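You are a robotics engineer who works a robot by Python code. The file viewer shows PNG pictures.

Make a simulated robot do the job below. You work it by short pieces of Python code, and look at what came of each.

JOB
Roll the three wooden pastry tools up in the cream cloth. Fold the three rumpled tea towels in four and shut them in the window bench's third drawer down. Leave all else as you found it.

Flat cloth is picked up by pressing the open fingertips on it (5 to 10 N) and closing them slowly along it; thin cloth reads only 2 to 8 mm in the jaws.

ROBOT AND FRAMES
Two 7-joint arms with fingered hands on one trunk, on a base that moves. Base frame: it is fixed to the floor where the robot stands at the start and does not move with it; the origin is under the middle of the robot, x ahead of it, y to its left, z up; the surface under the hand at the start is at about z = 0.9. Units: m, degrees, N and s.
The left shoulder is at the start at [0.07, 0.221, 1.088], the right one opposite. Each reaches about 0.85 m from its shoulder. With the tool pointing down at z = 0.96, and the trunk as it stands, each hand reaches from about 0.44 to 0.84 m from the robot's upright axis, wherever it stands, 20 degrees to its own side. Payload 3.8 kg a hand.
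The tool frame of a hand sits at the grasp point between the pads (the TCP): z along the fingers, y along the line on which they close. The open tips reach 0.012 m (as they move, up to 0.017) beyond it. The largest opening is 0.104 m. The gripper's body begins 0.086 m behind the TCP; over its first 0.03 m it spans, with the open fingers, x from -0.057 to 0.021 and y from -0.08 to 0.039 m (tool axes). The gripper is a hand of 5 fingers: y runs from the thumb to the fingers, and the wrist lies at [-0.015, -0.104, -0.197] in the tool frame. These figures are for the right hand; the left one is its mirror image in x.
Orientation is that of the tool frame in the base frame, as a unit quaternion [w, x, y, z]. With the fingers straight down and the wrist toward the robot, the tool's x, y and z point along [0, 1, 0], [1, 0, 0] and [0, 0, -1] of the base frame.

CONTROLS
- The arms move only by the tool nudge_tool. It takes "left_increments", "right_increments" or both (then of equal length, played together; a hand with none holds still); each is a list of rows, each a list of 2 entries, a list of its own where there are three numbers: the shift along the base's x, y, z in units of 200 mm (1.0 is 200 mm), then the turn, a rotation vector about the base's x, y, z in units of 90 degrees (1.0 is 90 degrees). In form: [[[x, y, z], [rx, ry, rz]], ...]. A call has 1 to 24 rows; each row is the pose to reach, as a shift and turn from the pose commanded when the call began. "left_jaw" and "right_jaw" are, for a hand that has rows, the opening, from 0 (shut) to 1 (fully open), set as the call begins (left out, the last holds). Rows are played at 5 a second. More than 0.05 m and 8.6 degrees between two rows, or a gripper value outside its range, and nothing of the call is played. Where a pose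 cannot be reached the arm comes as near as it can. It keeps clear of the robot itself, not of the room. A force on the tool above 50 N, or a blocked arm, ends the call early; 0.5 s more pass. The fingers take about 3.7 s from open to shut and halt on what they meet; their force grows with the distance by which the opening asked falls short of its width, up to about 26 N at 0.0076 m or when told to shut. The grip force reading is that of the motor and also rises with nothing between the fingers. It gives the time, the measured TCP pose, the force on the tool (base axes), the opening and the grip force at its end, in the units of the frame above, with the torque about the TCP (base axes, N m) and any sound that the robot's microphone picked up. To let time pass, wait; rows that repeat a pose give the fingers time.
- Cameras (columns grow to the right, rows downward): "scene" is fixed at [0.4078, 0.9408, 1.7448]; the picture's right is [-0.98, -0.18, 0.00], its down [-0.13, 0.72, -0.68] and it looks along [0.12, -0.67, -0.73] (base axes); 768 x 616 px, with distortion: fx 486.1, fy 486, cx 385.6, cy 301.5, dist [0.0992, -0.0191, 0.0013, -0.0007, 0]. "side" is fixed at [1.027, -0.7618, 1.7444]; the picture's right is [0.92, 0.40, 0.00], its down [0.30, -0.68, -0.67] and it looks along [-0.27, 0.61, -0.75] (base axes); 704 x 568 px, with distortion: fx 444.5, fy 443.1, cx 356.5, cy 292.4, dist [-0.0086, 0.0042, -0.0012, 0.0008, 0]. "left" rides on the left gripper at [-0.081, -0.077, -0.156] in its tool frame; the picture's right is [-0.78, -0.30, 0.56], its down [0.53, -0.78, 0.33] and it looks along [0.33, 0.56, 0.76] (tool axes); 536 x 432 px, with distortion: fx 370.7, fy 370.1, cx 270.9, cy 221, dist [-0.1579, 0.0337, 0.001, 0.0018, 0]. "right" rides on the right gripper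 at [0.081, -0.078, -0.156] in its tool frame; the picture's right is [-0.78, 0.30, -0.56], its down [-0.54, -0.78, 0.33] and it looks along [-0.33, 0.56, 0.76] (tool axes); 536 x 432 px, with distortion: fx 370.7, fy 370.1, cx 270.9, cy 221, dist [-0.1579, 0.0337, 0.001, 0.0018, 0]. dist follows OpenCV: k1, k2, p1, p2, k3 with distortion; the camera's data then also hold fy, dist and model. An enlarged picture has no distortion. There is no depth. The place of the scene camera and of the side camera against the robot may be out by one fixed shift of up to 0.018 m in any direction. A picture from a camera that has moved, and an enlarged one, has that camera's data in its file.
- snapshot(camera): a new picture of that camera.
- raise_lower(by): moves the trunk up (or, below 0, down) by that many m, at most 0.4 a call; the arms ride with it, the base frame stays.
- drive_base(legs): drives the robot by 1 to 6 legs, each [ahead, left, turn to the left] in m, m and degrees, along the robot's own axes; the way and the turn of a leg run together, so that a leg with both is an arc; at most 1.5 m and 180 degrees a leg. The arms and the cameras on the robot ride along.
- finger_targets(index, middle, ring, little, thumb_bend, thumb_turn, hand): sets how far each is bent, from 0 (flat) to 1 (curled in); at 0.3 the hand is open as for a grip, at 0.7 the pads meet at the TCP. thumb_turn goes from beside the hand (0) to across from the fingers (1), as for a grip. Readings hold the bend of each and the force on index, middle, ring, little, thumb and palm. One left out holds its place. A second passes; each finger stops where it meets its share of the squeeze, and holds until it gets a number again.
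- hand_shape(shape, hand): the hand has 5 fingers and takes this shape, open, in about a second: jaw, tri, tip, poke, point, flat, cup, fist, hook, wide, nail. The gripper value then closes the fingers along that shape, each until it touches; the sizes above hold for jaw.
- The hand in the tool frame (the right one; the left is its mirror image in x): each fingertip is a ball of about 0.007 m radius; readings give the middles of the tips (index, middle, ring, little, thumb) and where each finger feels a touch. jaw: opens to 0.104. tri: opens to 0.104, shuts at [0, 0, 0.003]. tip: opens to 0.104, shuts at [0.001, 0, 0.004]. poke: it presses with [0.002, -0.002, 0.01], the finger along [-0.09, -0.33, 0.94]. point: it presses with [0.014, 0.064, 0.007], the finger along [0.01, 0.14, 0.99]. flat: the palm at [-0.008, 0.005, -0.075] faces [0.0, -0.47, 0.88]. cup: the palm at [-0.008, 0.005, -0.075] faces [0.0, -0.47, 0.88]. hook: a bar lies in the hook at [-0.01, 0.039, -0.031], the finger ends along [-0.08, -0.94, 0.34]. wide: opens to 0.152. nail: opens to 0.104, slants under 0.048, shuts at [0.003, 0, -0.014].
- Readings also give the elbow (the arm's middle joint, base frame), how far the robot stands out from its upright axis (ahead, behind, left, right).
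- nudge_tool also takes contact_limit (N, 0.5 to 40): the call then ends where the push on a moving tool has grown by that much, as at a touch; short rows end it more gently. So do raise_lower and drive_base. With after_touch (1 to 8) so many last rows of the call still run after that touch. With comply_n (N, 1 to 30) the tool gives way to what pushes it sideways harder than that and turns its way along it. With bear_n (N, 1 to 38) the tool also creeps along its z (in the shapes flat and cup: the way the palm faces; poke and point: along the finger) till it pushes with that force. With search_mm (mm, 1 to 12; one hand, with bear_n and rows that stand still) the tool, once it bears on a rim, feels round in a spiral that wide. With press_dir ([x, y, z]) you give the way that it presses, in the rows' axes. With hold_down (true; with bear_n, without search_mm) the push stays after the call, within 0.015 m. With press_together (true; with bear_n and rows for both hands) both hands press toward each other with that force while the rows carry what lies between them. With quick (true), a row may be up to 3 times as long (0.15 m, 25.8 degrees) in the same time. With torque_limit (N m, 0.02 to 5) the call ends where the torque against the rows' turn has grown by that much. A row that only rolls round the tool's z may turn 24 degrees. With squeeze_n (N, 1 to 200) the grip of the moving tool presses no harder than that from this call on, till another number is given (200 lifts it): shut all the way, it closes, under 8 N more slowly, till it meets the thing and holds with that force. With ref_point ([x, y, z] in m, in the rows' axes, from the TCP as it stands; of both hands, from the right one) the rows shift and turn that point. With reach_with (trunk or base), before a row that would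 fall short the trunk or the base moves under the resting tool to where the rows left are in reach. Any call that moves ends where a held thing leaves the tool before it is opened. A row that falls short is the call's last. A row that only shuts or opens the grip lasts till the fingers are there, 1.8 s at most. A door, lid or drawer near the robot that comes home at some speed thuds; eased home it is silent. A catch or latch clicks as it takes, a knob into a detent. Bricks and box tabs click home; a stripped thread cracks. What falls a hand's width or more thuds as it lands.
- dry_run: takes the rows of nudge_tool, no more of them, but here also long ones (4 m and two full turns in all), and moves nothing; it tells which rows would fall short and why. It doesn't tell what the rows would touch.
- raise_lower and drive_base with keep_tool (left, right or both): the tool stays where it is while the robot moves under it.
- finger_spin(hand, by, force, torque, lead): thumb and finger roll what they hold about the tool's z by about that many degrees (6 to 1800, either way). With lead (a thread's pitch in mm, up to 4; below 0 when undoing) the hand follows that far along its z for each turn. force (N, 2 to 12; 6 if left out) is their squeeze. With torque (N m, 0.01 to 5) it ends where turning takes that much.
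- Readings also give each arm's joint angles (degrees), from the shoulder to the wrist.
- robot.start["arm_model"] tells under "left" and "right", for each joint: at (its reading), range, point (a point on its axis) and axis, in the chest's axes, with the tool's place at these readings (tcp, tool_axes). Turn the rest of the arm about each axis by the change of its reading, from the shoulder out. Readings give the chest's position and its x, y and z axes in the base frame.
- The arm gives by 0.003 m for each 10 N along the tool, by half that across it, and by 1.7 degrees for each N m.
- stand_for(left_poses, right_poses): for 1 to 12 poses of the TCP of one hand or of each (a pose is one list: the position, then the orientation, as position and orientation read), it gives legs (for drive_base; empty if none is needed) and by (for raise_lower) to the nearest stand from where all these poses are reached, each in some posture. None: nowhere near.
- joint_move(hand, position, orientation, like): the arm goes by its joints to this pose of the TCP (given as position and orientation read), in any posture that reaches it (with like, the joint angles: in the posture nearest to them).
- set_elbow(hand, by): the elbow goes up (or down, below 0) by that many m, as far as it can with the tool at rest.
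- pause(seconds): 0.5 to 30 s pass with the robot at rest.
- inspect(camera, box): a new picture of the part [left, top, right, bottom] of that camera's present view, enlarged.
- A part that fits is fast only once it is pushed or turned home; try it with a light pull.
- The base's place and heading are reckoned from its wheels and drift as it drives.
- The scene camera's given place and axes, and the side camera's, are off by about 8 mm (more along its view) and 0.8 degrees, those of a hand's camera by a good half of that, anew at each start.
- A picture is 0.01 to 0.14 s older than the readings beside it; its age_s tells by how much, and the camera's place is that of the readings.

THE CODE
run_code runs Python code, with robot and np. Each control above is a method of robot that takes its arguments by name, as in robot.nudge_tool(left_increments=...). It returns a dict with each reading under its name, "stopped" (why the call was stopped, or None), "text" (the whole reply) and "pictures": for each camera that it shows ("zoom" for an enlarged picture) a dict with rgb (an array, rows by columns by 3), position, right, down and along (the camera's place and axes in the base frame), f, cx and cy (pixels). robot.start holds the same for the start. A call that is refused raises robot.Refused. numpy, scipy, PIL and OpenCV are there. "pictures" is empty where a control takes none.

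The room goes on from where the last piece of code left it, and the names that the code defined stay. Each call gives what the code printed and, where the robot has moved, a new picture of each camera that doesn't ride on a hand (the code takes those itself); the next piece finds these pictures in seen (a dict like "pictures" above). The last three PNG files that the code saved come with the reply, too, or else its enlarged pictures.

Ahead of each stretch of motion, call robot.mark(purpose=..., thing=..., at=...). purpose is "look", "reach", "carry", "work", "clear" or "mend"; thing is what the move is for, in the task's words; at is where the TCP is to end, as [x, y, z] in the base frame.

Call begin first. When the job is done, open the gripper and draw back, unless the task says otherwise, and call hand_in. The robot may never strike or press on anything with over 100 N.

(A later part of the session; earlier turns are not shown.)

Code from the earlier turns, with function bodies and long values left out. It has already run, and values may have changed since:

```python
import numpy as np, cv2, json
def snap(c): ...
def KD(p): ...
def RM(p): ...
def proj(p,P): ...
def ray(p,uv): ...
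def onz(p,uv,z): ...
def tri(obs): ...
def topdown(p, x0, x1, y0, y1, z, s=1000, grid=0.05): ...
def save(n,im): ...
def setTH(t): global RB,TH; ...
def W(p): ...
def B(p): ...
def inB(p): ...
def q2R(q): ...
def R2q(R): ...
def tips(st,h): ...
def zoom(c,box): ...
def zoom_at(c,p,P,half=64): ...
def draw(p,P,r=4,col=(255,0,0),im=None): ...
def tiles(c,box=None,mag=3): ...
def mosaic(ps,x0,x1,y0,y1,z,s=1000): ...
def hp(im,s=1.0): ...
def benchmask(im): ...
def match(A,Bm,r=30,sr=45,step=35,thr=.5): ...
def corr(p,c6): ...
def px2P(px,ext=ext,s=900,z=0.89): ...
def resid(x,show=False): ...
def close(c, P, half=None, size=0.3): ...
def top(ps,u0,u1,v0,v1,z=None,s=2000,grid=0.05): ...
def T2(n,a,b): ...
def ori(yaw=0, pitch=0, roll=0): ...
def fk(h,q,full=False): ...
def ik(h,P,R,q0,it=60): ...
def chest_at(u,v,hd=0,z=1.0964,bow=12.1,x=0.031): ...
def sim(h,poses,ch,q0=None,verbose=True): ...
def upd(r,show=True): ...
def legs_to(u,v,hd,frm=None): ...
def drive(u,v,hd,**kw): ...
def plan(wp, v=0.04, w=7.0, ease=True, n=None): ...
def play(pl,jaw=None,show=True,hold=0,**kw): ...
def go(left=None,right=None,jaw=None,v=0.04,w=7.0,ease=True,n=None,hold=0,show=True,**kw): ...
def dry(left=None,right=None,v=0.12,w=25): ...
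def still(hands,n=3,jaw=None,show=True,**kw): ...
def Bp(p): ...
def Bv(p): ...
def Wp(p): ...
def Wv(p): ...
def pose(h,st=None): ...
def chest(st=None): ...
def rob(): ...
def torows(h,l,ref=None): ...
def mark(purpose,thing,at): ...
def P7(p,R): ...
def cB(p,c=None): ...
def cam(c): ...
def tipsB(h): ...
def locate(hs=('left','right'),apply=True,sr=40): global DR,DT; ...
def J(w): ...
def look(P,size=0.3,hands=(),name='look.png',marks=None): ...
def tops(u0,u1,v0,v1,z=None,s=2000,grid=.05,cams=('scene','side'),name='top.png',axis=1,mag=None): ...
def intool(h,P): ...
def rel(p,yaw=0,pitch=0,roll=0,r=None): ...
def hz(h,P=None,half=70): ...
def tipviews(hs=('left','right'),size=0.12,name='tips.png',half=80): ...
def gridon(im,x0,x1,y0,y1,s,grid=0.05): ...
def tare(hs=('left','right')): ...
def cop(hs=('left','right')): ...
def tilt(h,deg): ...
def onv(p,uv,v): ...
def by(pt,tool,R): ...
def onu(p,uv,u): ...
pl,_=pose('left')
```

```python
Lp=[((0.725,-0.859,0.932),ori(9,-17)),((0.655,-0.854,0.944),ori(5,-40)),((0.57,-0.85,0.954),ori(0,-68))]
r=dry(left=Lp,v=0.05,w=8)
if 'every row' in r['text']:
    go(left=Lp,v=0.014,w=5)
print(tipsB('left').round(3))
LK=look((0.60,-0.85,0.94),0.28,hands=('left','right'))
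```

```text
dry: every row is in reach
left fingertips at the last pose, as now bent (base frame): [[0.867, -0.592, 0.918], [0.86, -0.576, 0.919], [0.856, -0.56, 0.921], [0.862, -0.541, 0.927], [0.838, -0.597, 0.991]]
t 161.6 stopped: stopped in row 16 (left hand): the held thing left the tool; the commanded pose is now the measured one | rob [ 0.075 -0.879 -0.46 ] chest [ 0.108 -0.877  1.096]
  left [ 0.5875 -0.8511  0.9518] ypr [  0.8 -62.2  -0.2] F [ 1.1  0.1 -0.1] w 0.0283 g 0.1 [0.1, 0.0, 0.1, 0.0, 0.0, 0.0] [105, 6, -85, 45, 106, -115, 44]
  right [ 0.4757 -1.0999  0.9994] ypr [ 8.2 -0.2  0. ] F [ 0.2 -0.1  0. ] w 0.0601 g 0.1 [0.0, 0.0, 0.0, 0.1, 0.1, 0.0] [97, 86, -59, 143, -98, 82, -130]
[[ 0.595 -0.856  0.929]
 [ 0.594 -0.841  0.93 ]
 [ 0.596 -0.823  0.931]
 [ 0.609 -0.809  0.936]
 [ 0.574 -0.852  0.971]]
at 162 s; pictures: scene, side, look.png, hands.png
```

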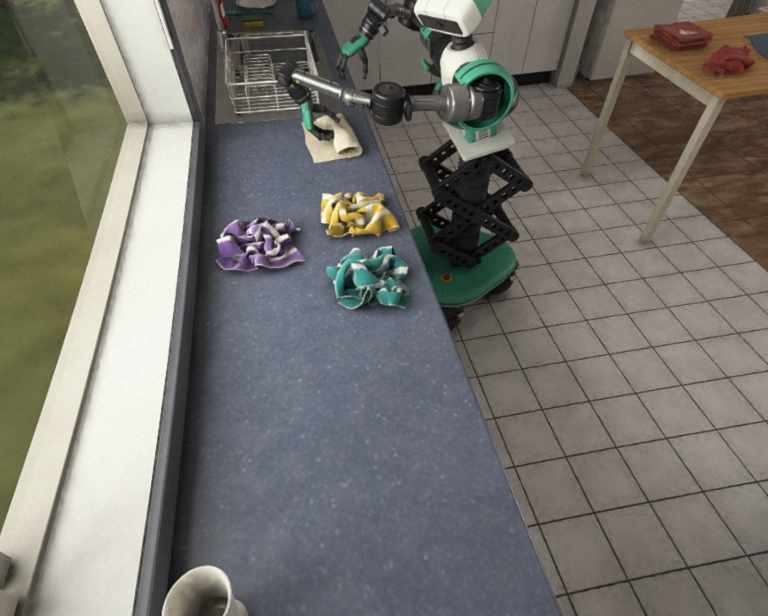

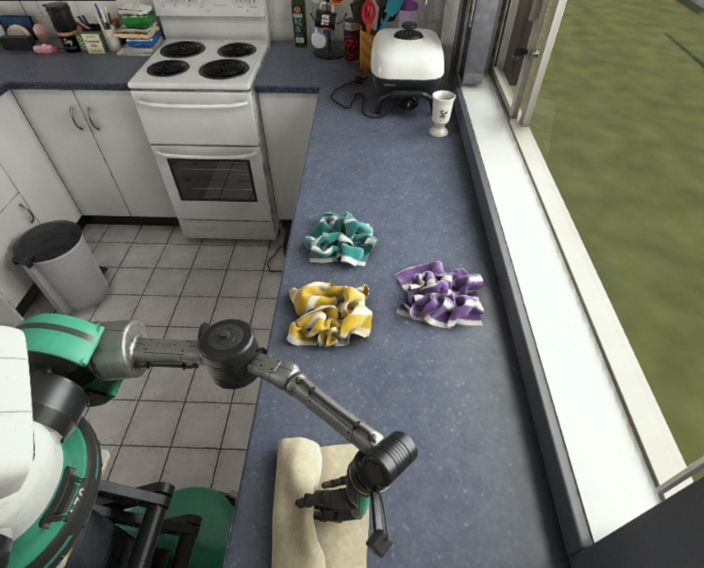

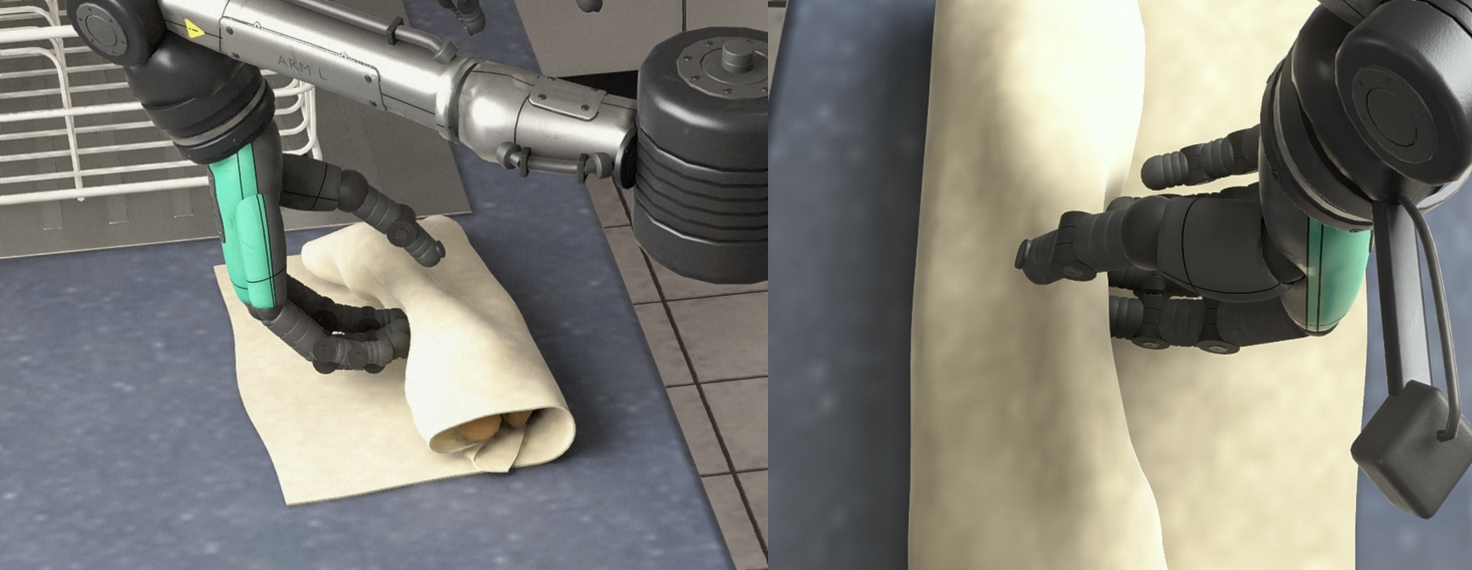

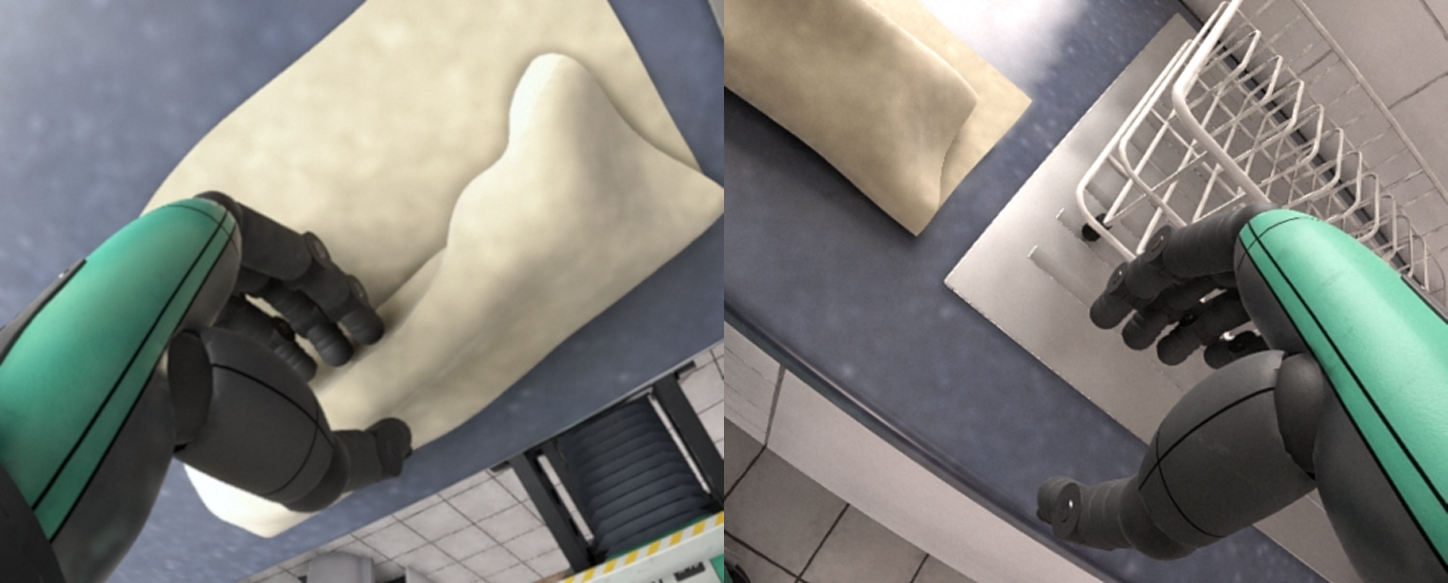

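```python
pl,_=pose('left')
Lp=[(pl+[.02,0,.006],ori(0,-55)),((0.64,-0.80,0.985),ori(-5,-22)),((0.655,-0.765,0.975),ori(-8,-3))]
Rp=[((0.49,-1.085,1.005),ori(8,0)),((0.58,-1.0,1.0),ori(8,-2)),((0.665,-0.965,0.975),ori(8,-3))]
r=dry(left=Lp,right=Rp,v=0.05,w=10)
if 'every row' in r['text']:
    mark('mend','cream cloth',(0.655,-0.765,0.915))
    go(left=Lp,right=Rp,jaw={'left':J(0.055),'right':J(0.055)},v=0.025)
o=tops(0.46,0.76,-1.04,-0.68,z=0.905,s=1100,grid=.02,cams=('side','left','right','scene'))
LK=look((0.60,-0.85,0.93),0.28,hands=('left','right'))
```

```text
dry: every row is in reach
left fingertips at the last pose, as now bent (base frame): [[0.927, -0.48, 0.969], [0.922, -0.464, 0.969], [0.918, -0.448, 0.972], [0.918, -0.433, 0.985], [0.881, -0.485, 0.973]]
right fingertips at the last pose, as now bent (base frame): [[1.014, -0.64, 0.97], [1.022, -0.655, 0.97], [1.031, -0.669, 0.974], [1.041, -0.68, 0.985], [0.952, -0.682, 0.974]]
t 165.5 stopped: None | rob [ 0.075 -0.879 -0.46 ] chest [ 0.108 -0.877  1.096]
  left [ 0.6544 -0.765   0.9748] ypr [-7.8 -3.2 -0. ] F [ 0.5 -0.3  0.3] w 0.0546 g 0.0 [0.0, 0.0, 0.0, 0.0, 0.0, 0.1] [111, 44, -86, 103, 72, -77, 53]
  right [ 0.6651 -0.9656  0.9758] ypr [ 7.9 -2.9 -0.3] F [-0.1 -0.3  0.2] w 0.0551 g 0.1 [0.1, 0.0, 0.0, 0.1, 0.0, 0.0] [98, 37, -71, 99, -117, 86, -130]
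at 166 s; pictures: scene, side, top.png, look.png, hands.png
```

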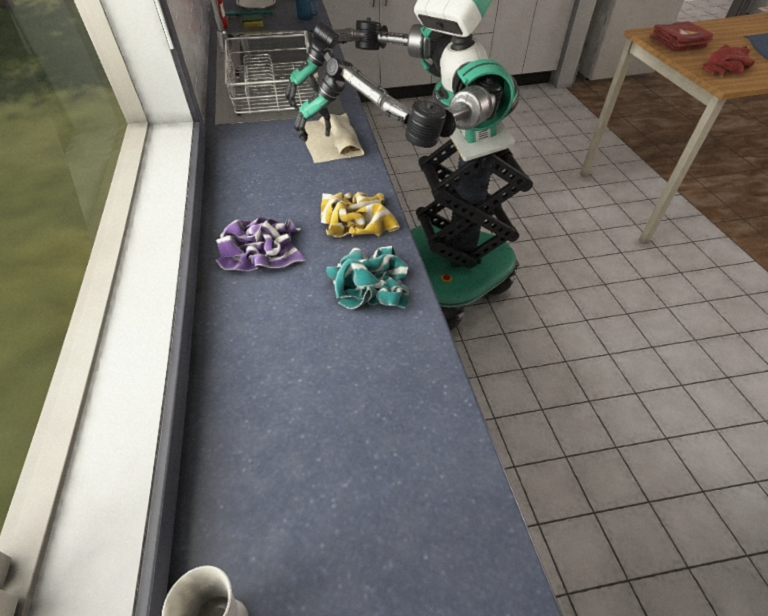

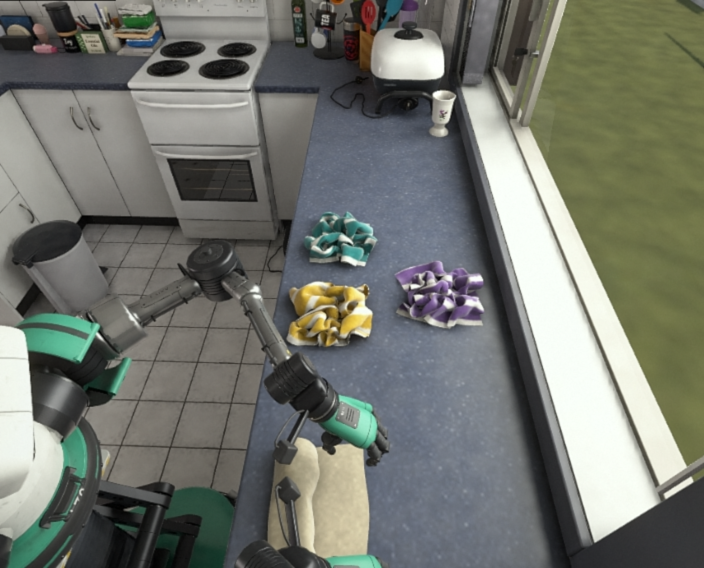

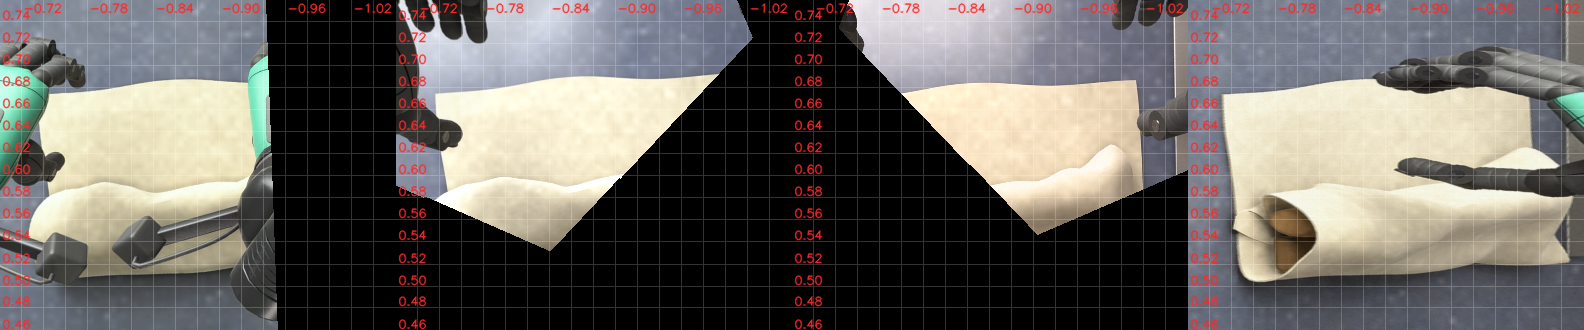

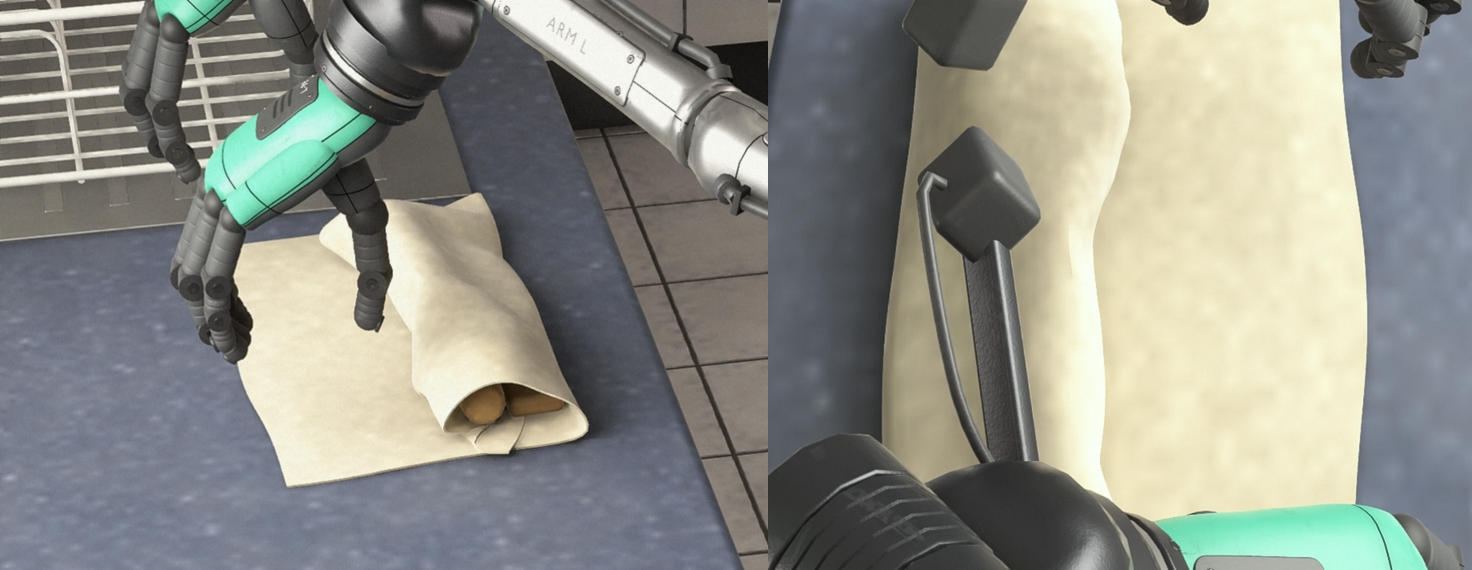

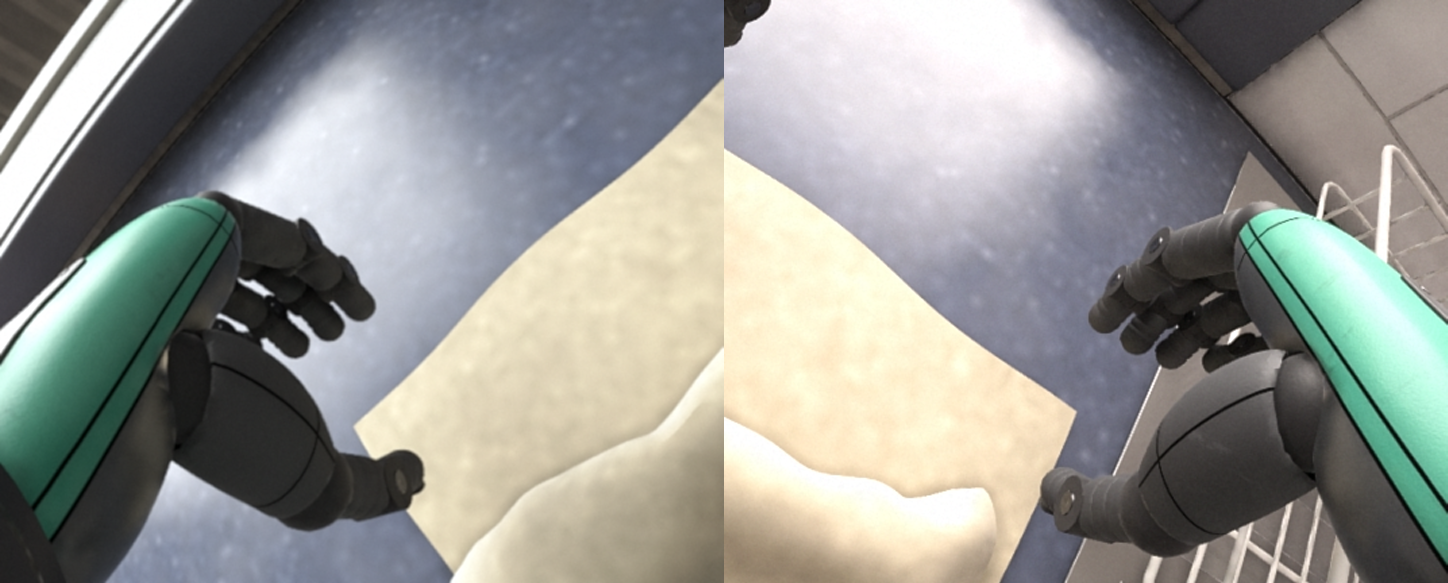

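```python
RL,RR=ori(-13,-2),ori(13,-2)
Lp=[((0.637,-0.763,0.945),RL),((0.635,-0.762,0.919),RL)]; Rp=[((0.645,-0.943,0.945),RR),((0.642,-0.94,0.917),RR)]
r=dry(left=Lp,right=Rp,v=0.05,w=10)
if 'every row' in r['text']:
    mark('reach','cream cloth',Lp[-1][0])
    go(left=Lp,right=Rp,jaw={'left':J(0.05),'right':J(0.05)},v=0.02,show=False); tare()
    still(['left','right'],4,bear_n=8,show=False); cop()
    pl,_=pose('left'); prr,_=pose('right'); mark('work','cream cloth',pl-[.02,0,0])
    go(left=[(pl-.021*RL[:,1]*[1,1,0],ori(-13,0))],right=[(prr-.021*RR[:,1]*[1,1,0],ori(13,0))],jaw={'left':0,'right':0},n=8,ease=False,hold=2,bear_n=8,squeeze_n=20)
    cop()
LK=look((0.60,-0.85,0.93),0.28,hands=('left','right'))
```

```text
dry: every row is in reach
left fingertips at the last pose, as now bent (base frame): [[0.919, -0.485, 0.914], [0.917, -0.468, 0.914], [0.915, -0.451, 0.917], [0.915, -0.437, 0.93], [0.85, -0.489, 0.917]]
right fingertips at the last pose, as now bent (base frame): [[0.979, -0.623, 0.911], [0.989, -0.637, 0.911], [1.0, -0.65, 0.915], [1.009, -0.661, 0.927], [0.925, -0.667, 0.915]]
left F tool [ 0.8  0.4 -6.8] centre of pressure x 0.0031 y 0.0297 tips [[-0.0065, 0.0321, 0.0043], [0.0115, 0.032, 0.004], [-0.0004, -0.0329, 0.0029]]
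right F tool [-0.6  0.2 -7.4] centre of pressure x 0.0015 y 0.0180 tips [[0.0055, 0.0324, 0.0037], [-0.0114, 0.0322, 0.0037], [0.0, -0.033, 0.0033]]
t 170.8 stopped: None | rob [ 0.074 -0.879 -0.46 ] chest [ 0.106 -0.877  1.096]
  left [ 0.6131 -0.7589  0.9151] ypr [-13.3  -0.5  -0.3] F [-1.3 -1.1  9.5] w 0.0027 g 14.7 [0.0, 0.0, 0.0, 0.0, 0.0, 0.0] [104, 53, -88, 116, 64, -70, 55]
  right [ 0.6198 -0.9431  0.9139] ypr [13.4 -0.3 -0.3] F [2.4 1.5 8.8] w 0.0 g 20.1 [0.1, 0.0, 0.1, 0.0, 0.0, 0.0] [91, 42, -74, 112, -124, 80, -125]
left F tool [-1.5 -1.7 -9.1] centre of pressure x 0.0014 y -0.0025 tips [[-0.0061, 0.0191, 0.0046], [0.0112, 0.007, 0.0041], [-0.0002, -0.0056, 0.0041]]
right F tool [ 1.3  2.6 -8.6] centre of pressure x 0.0022 y -0.0049 tips [[0.0058, 0.0047, 0.0047], [-0.0109, 0.0046, 0.0051], [0.0004, -0.0093, 0.0034]]
at 172 s; pictures: scene, side, look.png, hands.png
```

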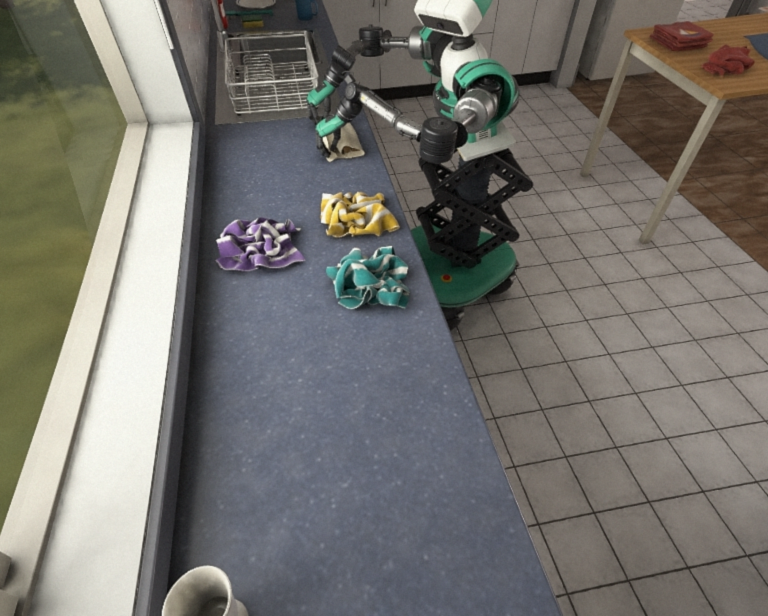

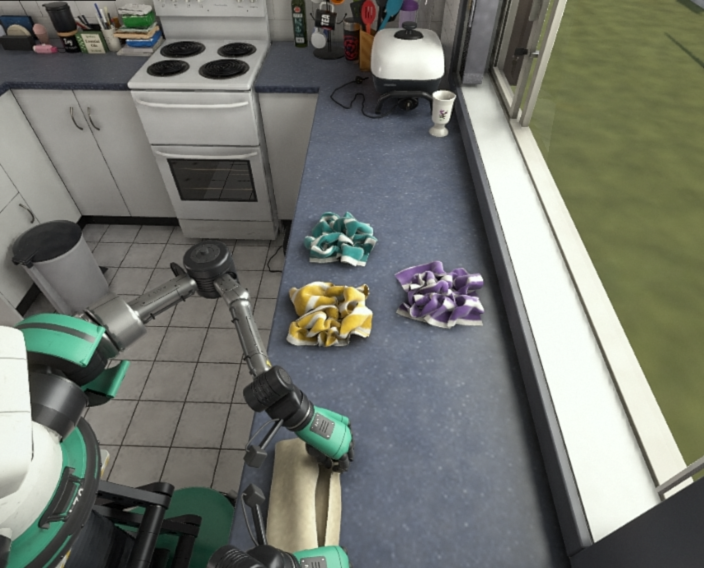

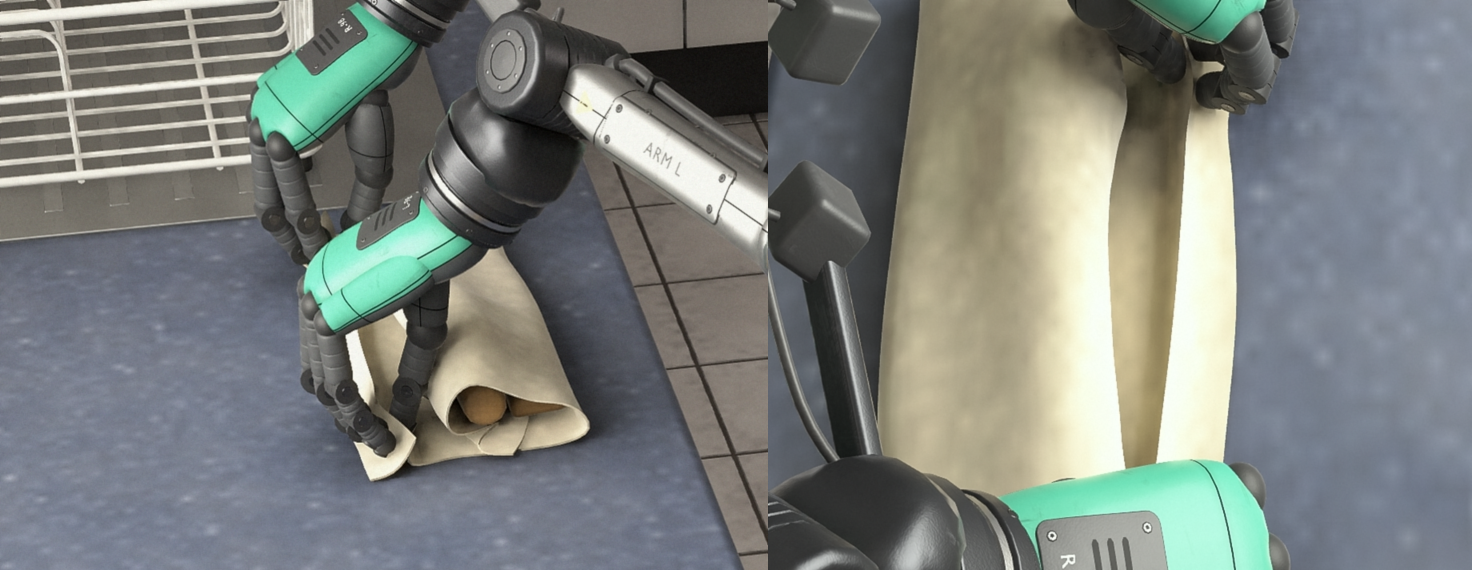

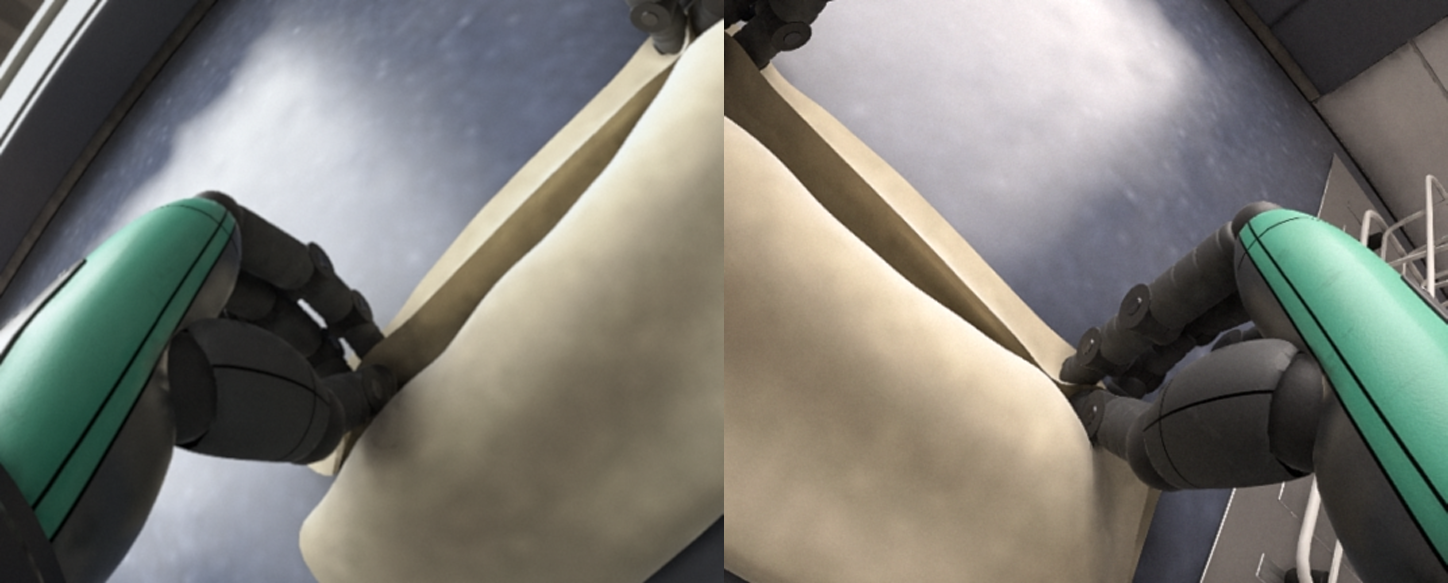

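```python
Lp=[((0.612,-0.759,0.935),ori(-13,5)),((0.598,-0.759,0.953),ori(-13,14)),((0.566,-0.759,0.959),ori(-13,24))]
Rp=[((0.618,-0.943,0.933),ori(13,5)),((0.604,-0.943,0.951),ori(13,14)),((0.572,-0.943,0.957),ori(13,24))]
r=dry(left=Lp,right=Rp,v=0.05,w=8)
if 'every row' in r['text']:
    mark('work','cream cloth',Lp[-1][0])
    go(left=Lp,right=Rp,v=0.01,w=4)
LK=look((0.57,-0.85,0.94),0.25,hands=('left','right'))
```

```text
dry: every row is in reach
left fingertips at the last pose, as now bent (base frame): [[0.834, -0.507, 0.956], [0.823, -0.491, 0.952], [0.821, -0.476, 0.955], [0.815, -0.461, 0.967], [0.819, -0.506, 0.95]]
right fingertips at the last pose, as now bent (base frame): [[0.894, -0.666, 0.949], [0.902, -0.683, 0.948], [0.907, -0.7, 0.95], [0.913, -0.714, 0.964], [0.888, -0.678, 0.946]]
t 174.0 stopped: None | rob [ 0.075 -0.879 -0.46 ] chest [ 0.108 -0.877  1.096]
  left [ 0.5675 -0.7582  0.9534] ypr [-13.   23.7  -0. ] F [ 0.8 -3.2 -0.2] w 0.0023 g 20.0 [0.0, 0.1, 0.0, 0.0, 0.1, 0.0] [99, 68, -86, 142, 34, -66, 74]
  right [ 0.5728 -0.9433  0.9511] ypr [12.6 23.7 -0. ] F [1.5 3.4 0.6] w 0.0 g 19.8 [0.1, 0.1, 0.1, 0.1, 0.1, 0.0] [87, 53, -75, 138, -151, 78, -107]
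at 174 s; pictures: scene, side, look.png, hands.png
```

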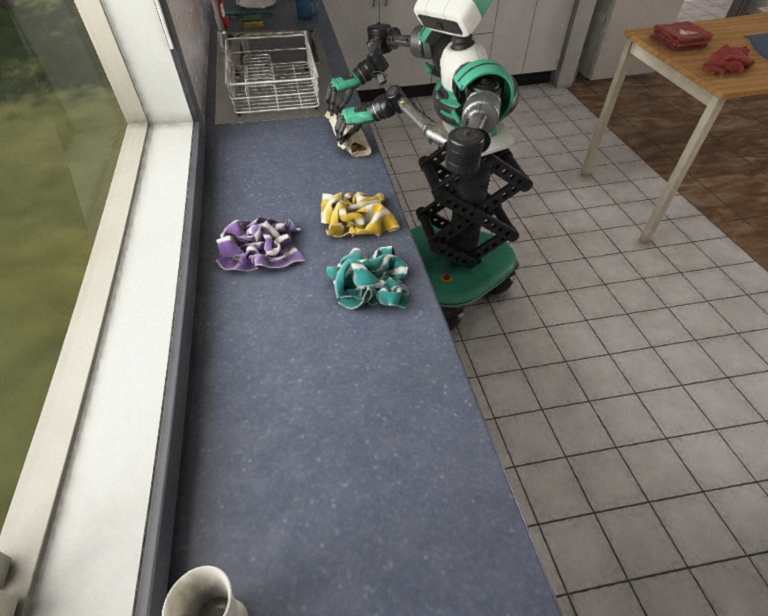

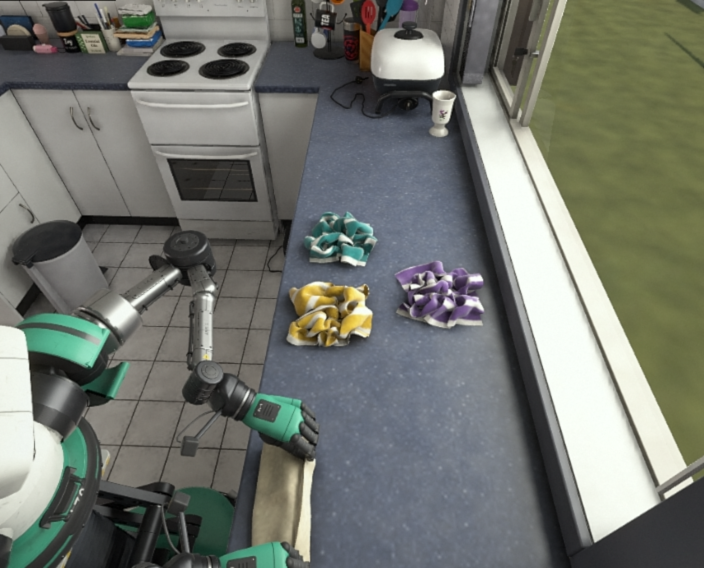

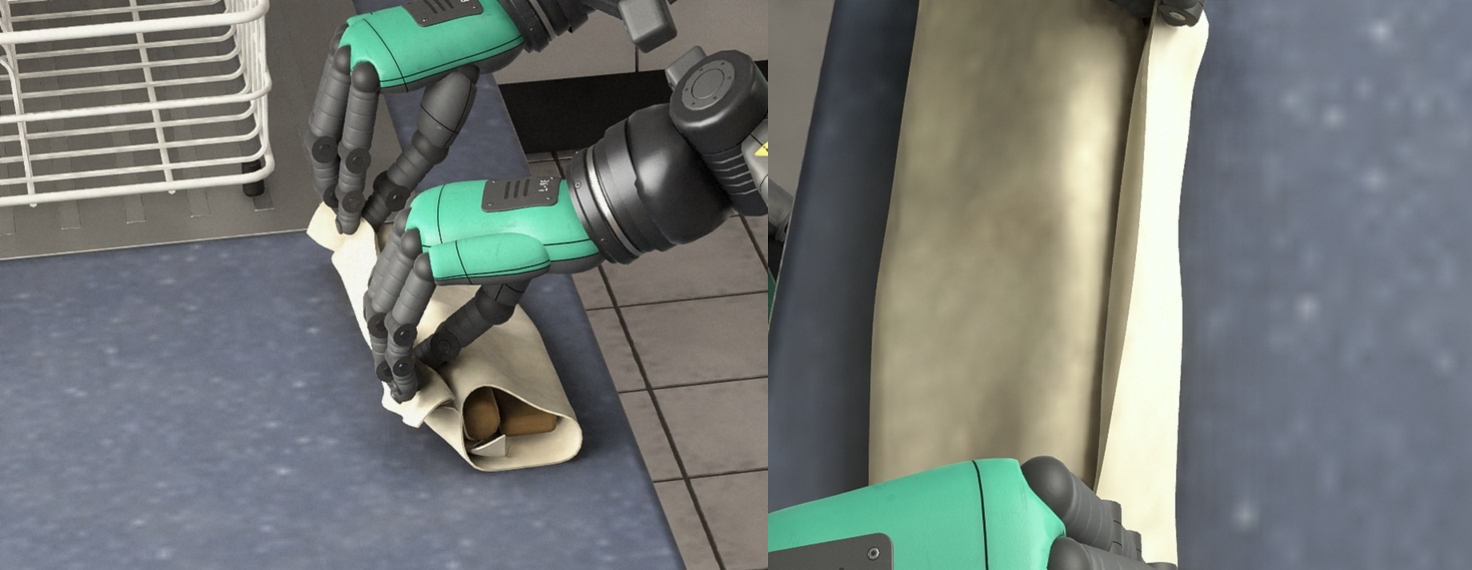

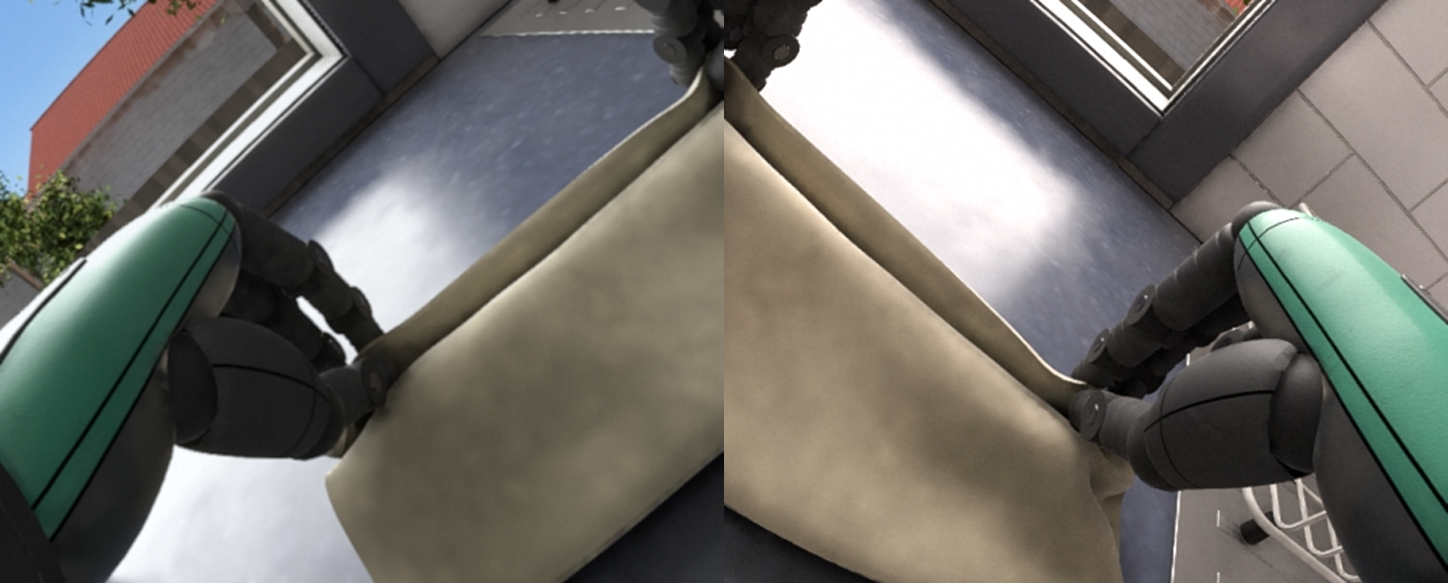

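```python
Lp=[((0.60,-0.761,0.952),ori(-13,18)),((0.69,-0.762,0.949),ori(-13,8))]
Rp=[((0.603,-0.941,0.95),ori(13,18)),((0.69,-0.94,0.947),ori(13,8))]
mark('mend','cream cloth',Lp[-1][0])
go(left=Lp,right=Rp,v=0.014,w=4)
o=tops(0.50,0.76,-1.04,-0.68,z=0.92,s=1400,grid=.02,cams=('side','scene'))
LK=look((0.64,-0.85,0.94),0.25,hands=('left','right'))
```

```text
t 176.7 stopped: None | rob [ 0.075 -0.879 -0.46 ] chest [ 0.107 -0.877  1.097]
  left [ 0.6896 -0.7617  0.9494] ypr [-13.1   8.2   0.2] F [-0.2 -0.2 -0.3] w 0.0022 g 19.9 [0.0, 0.0, 0.1, 0.1, 0.0, 0.1] [105, 48, -86, 105, 60, -64, 51]
  right [ 0.6902 -0.9408  0.9479] ypr [13.2  8.3  0.1] F [ 0.  -0.2 -0.1] w 0.0 g 20.1 [0.0, 0.1, 0.1, 0.0, 0.0, 0.1] [94, 38, -73, 102, -129, 72, -129]
at 177 s; pictures: scene, side, top.png, look.png, hands.png
```

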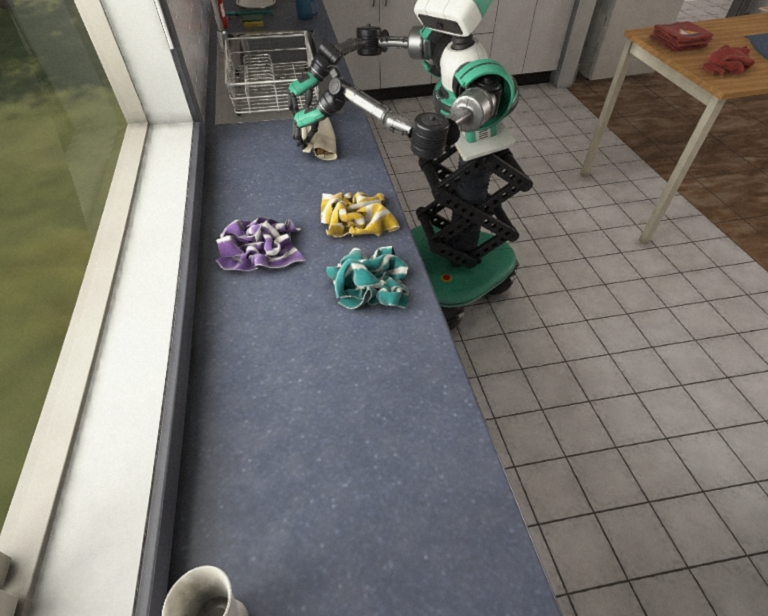

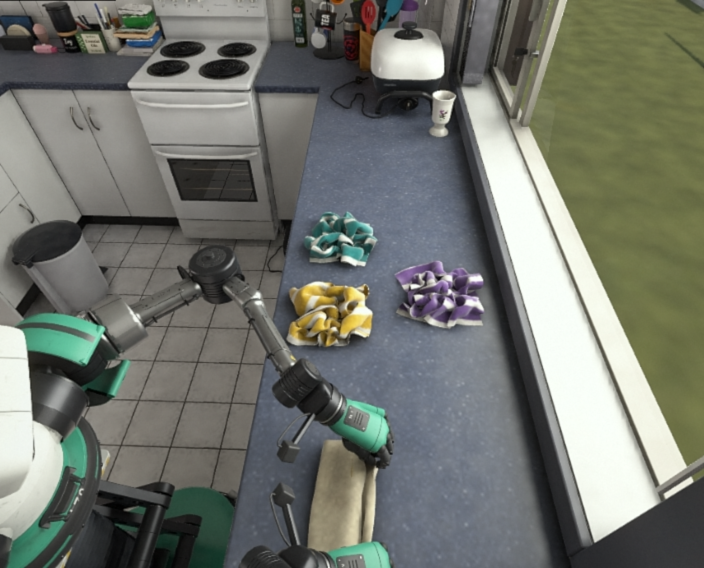

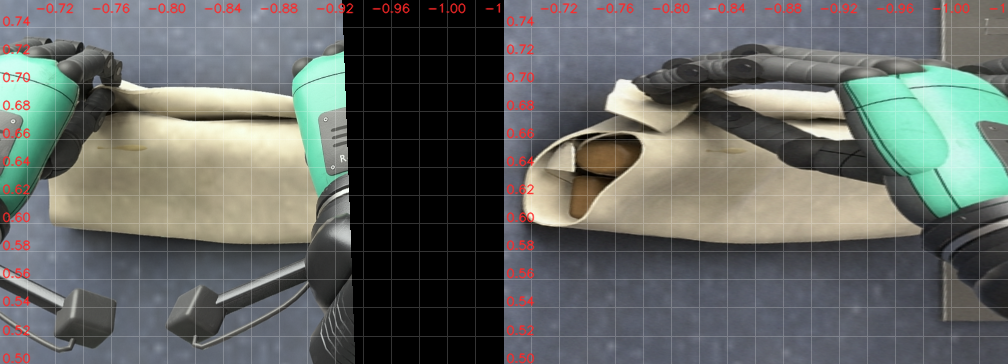

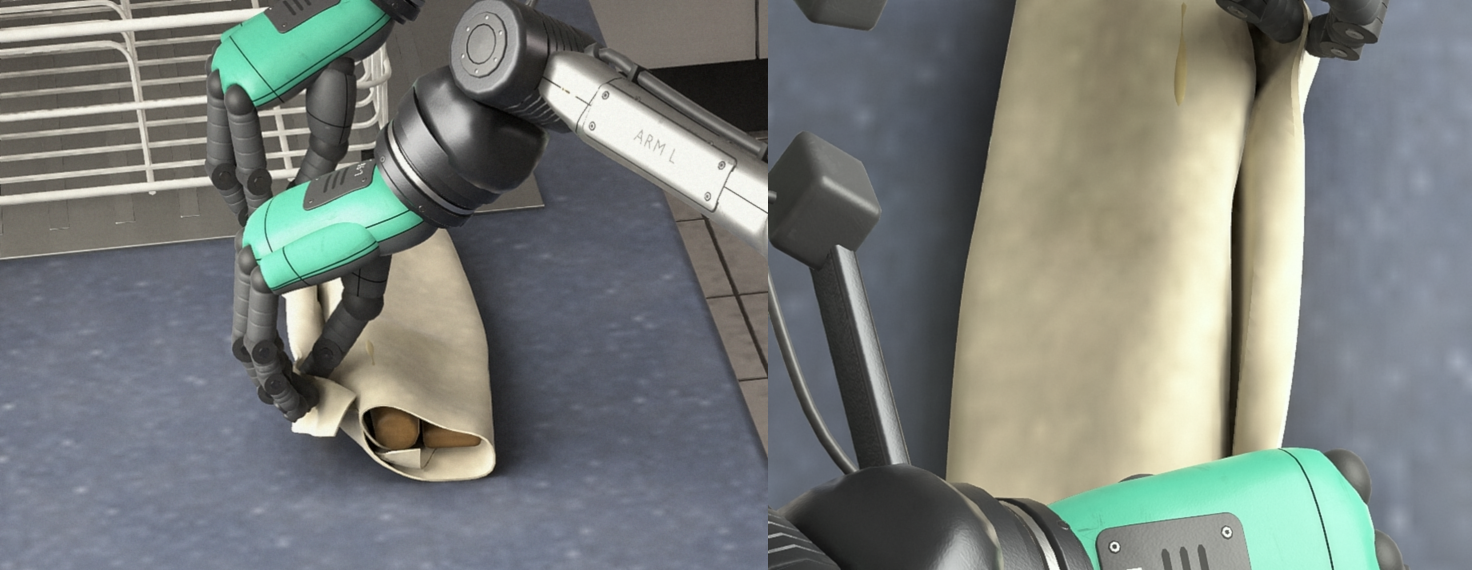

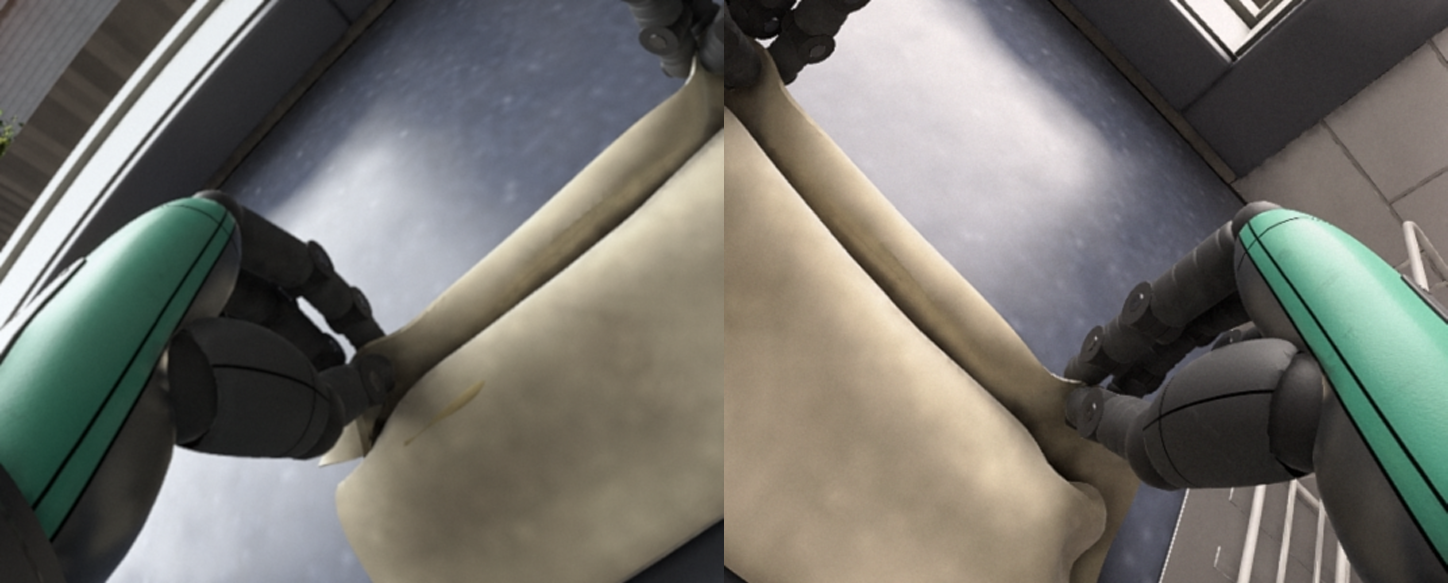

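```python
import inspect as _i
for h in ('left','right'): print(h,pose(h)[0])
cs=look([0.66,-0.86,0.92],0.42,hands=('left','right'))
```

```text
left [ 0.68961656 -0.76169617  0.9494    ]
right [ 0.69020936 -0.94078534  0.9479    ]
at 177 s; pictures: look.png, hands.png
```

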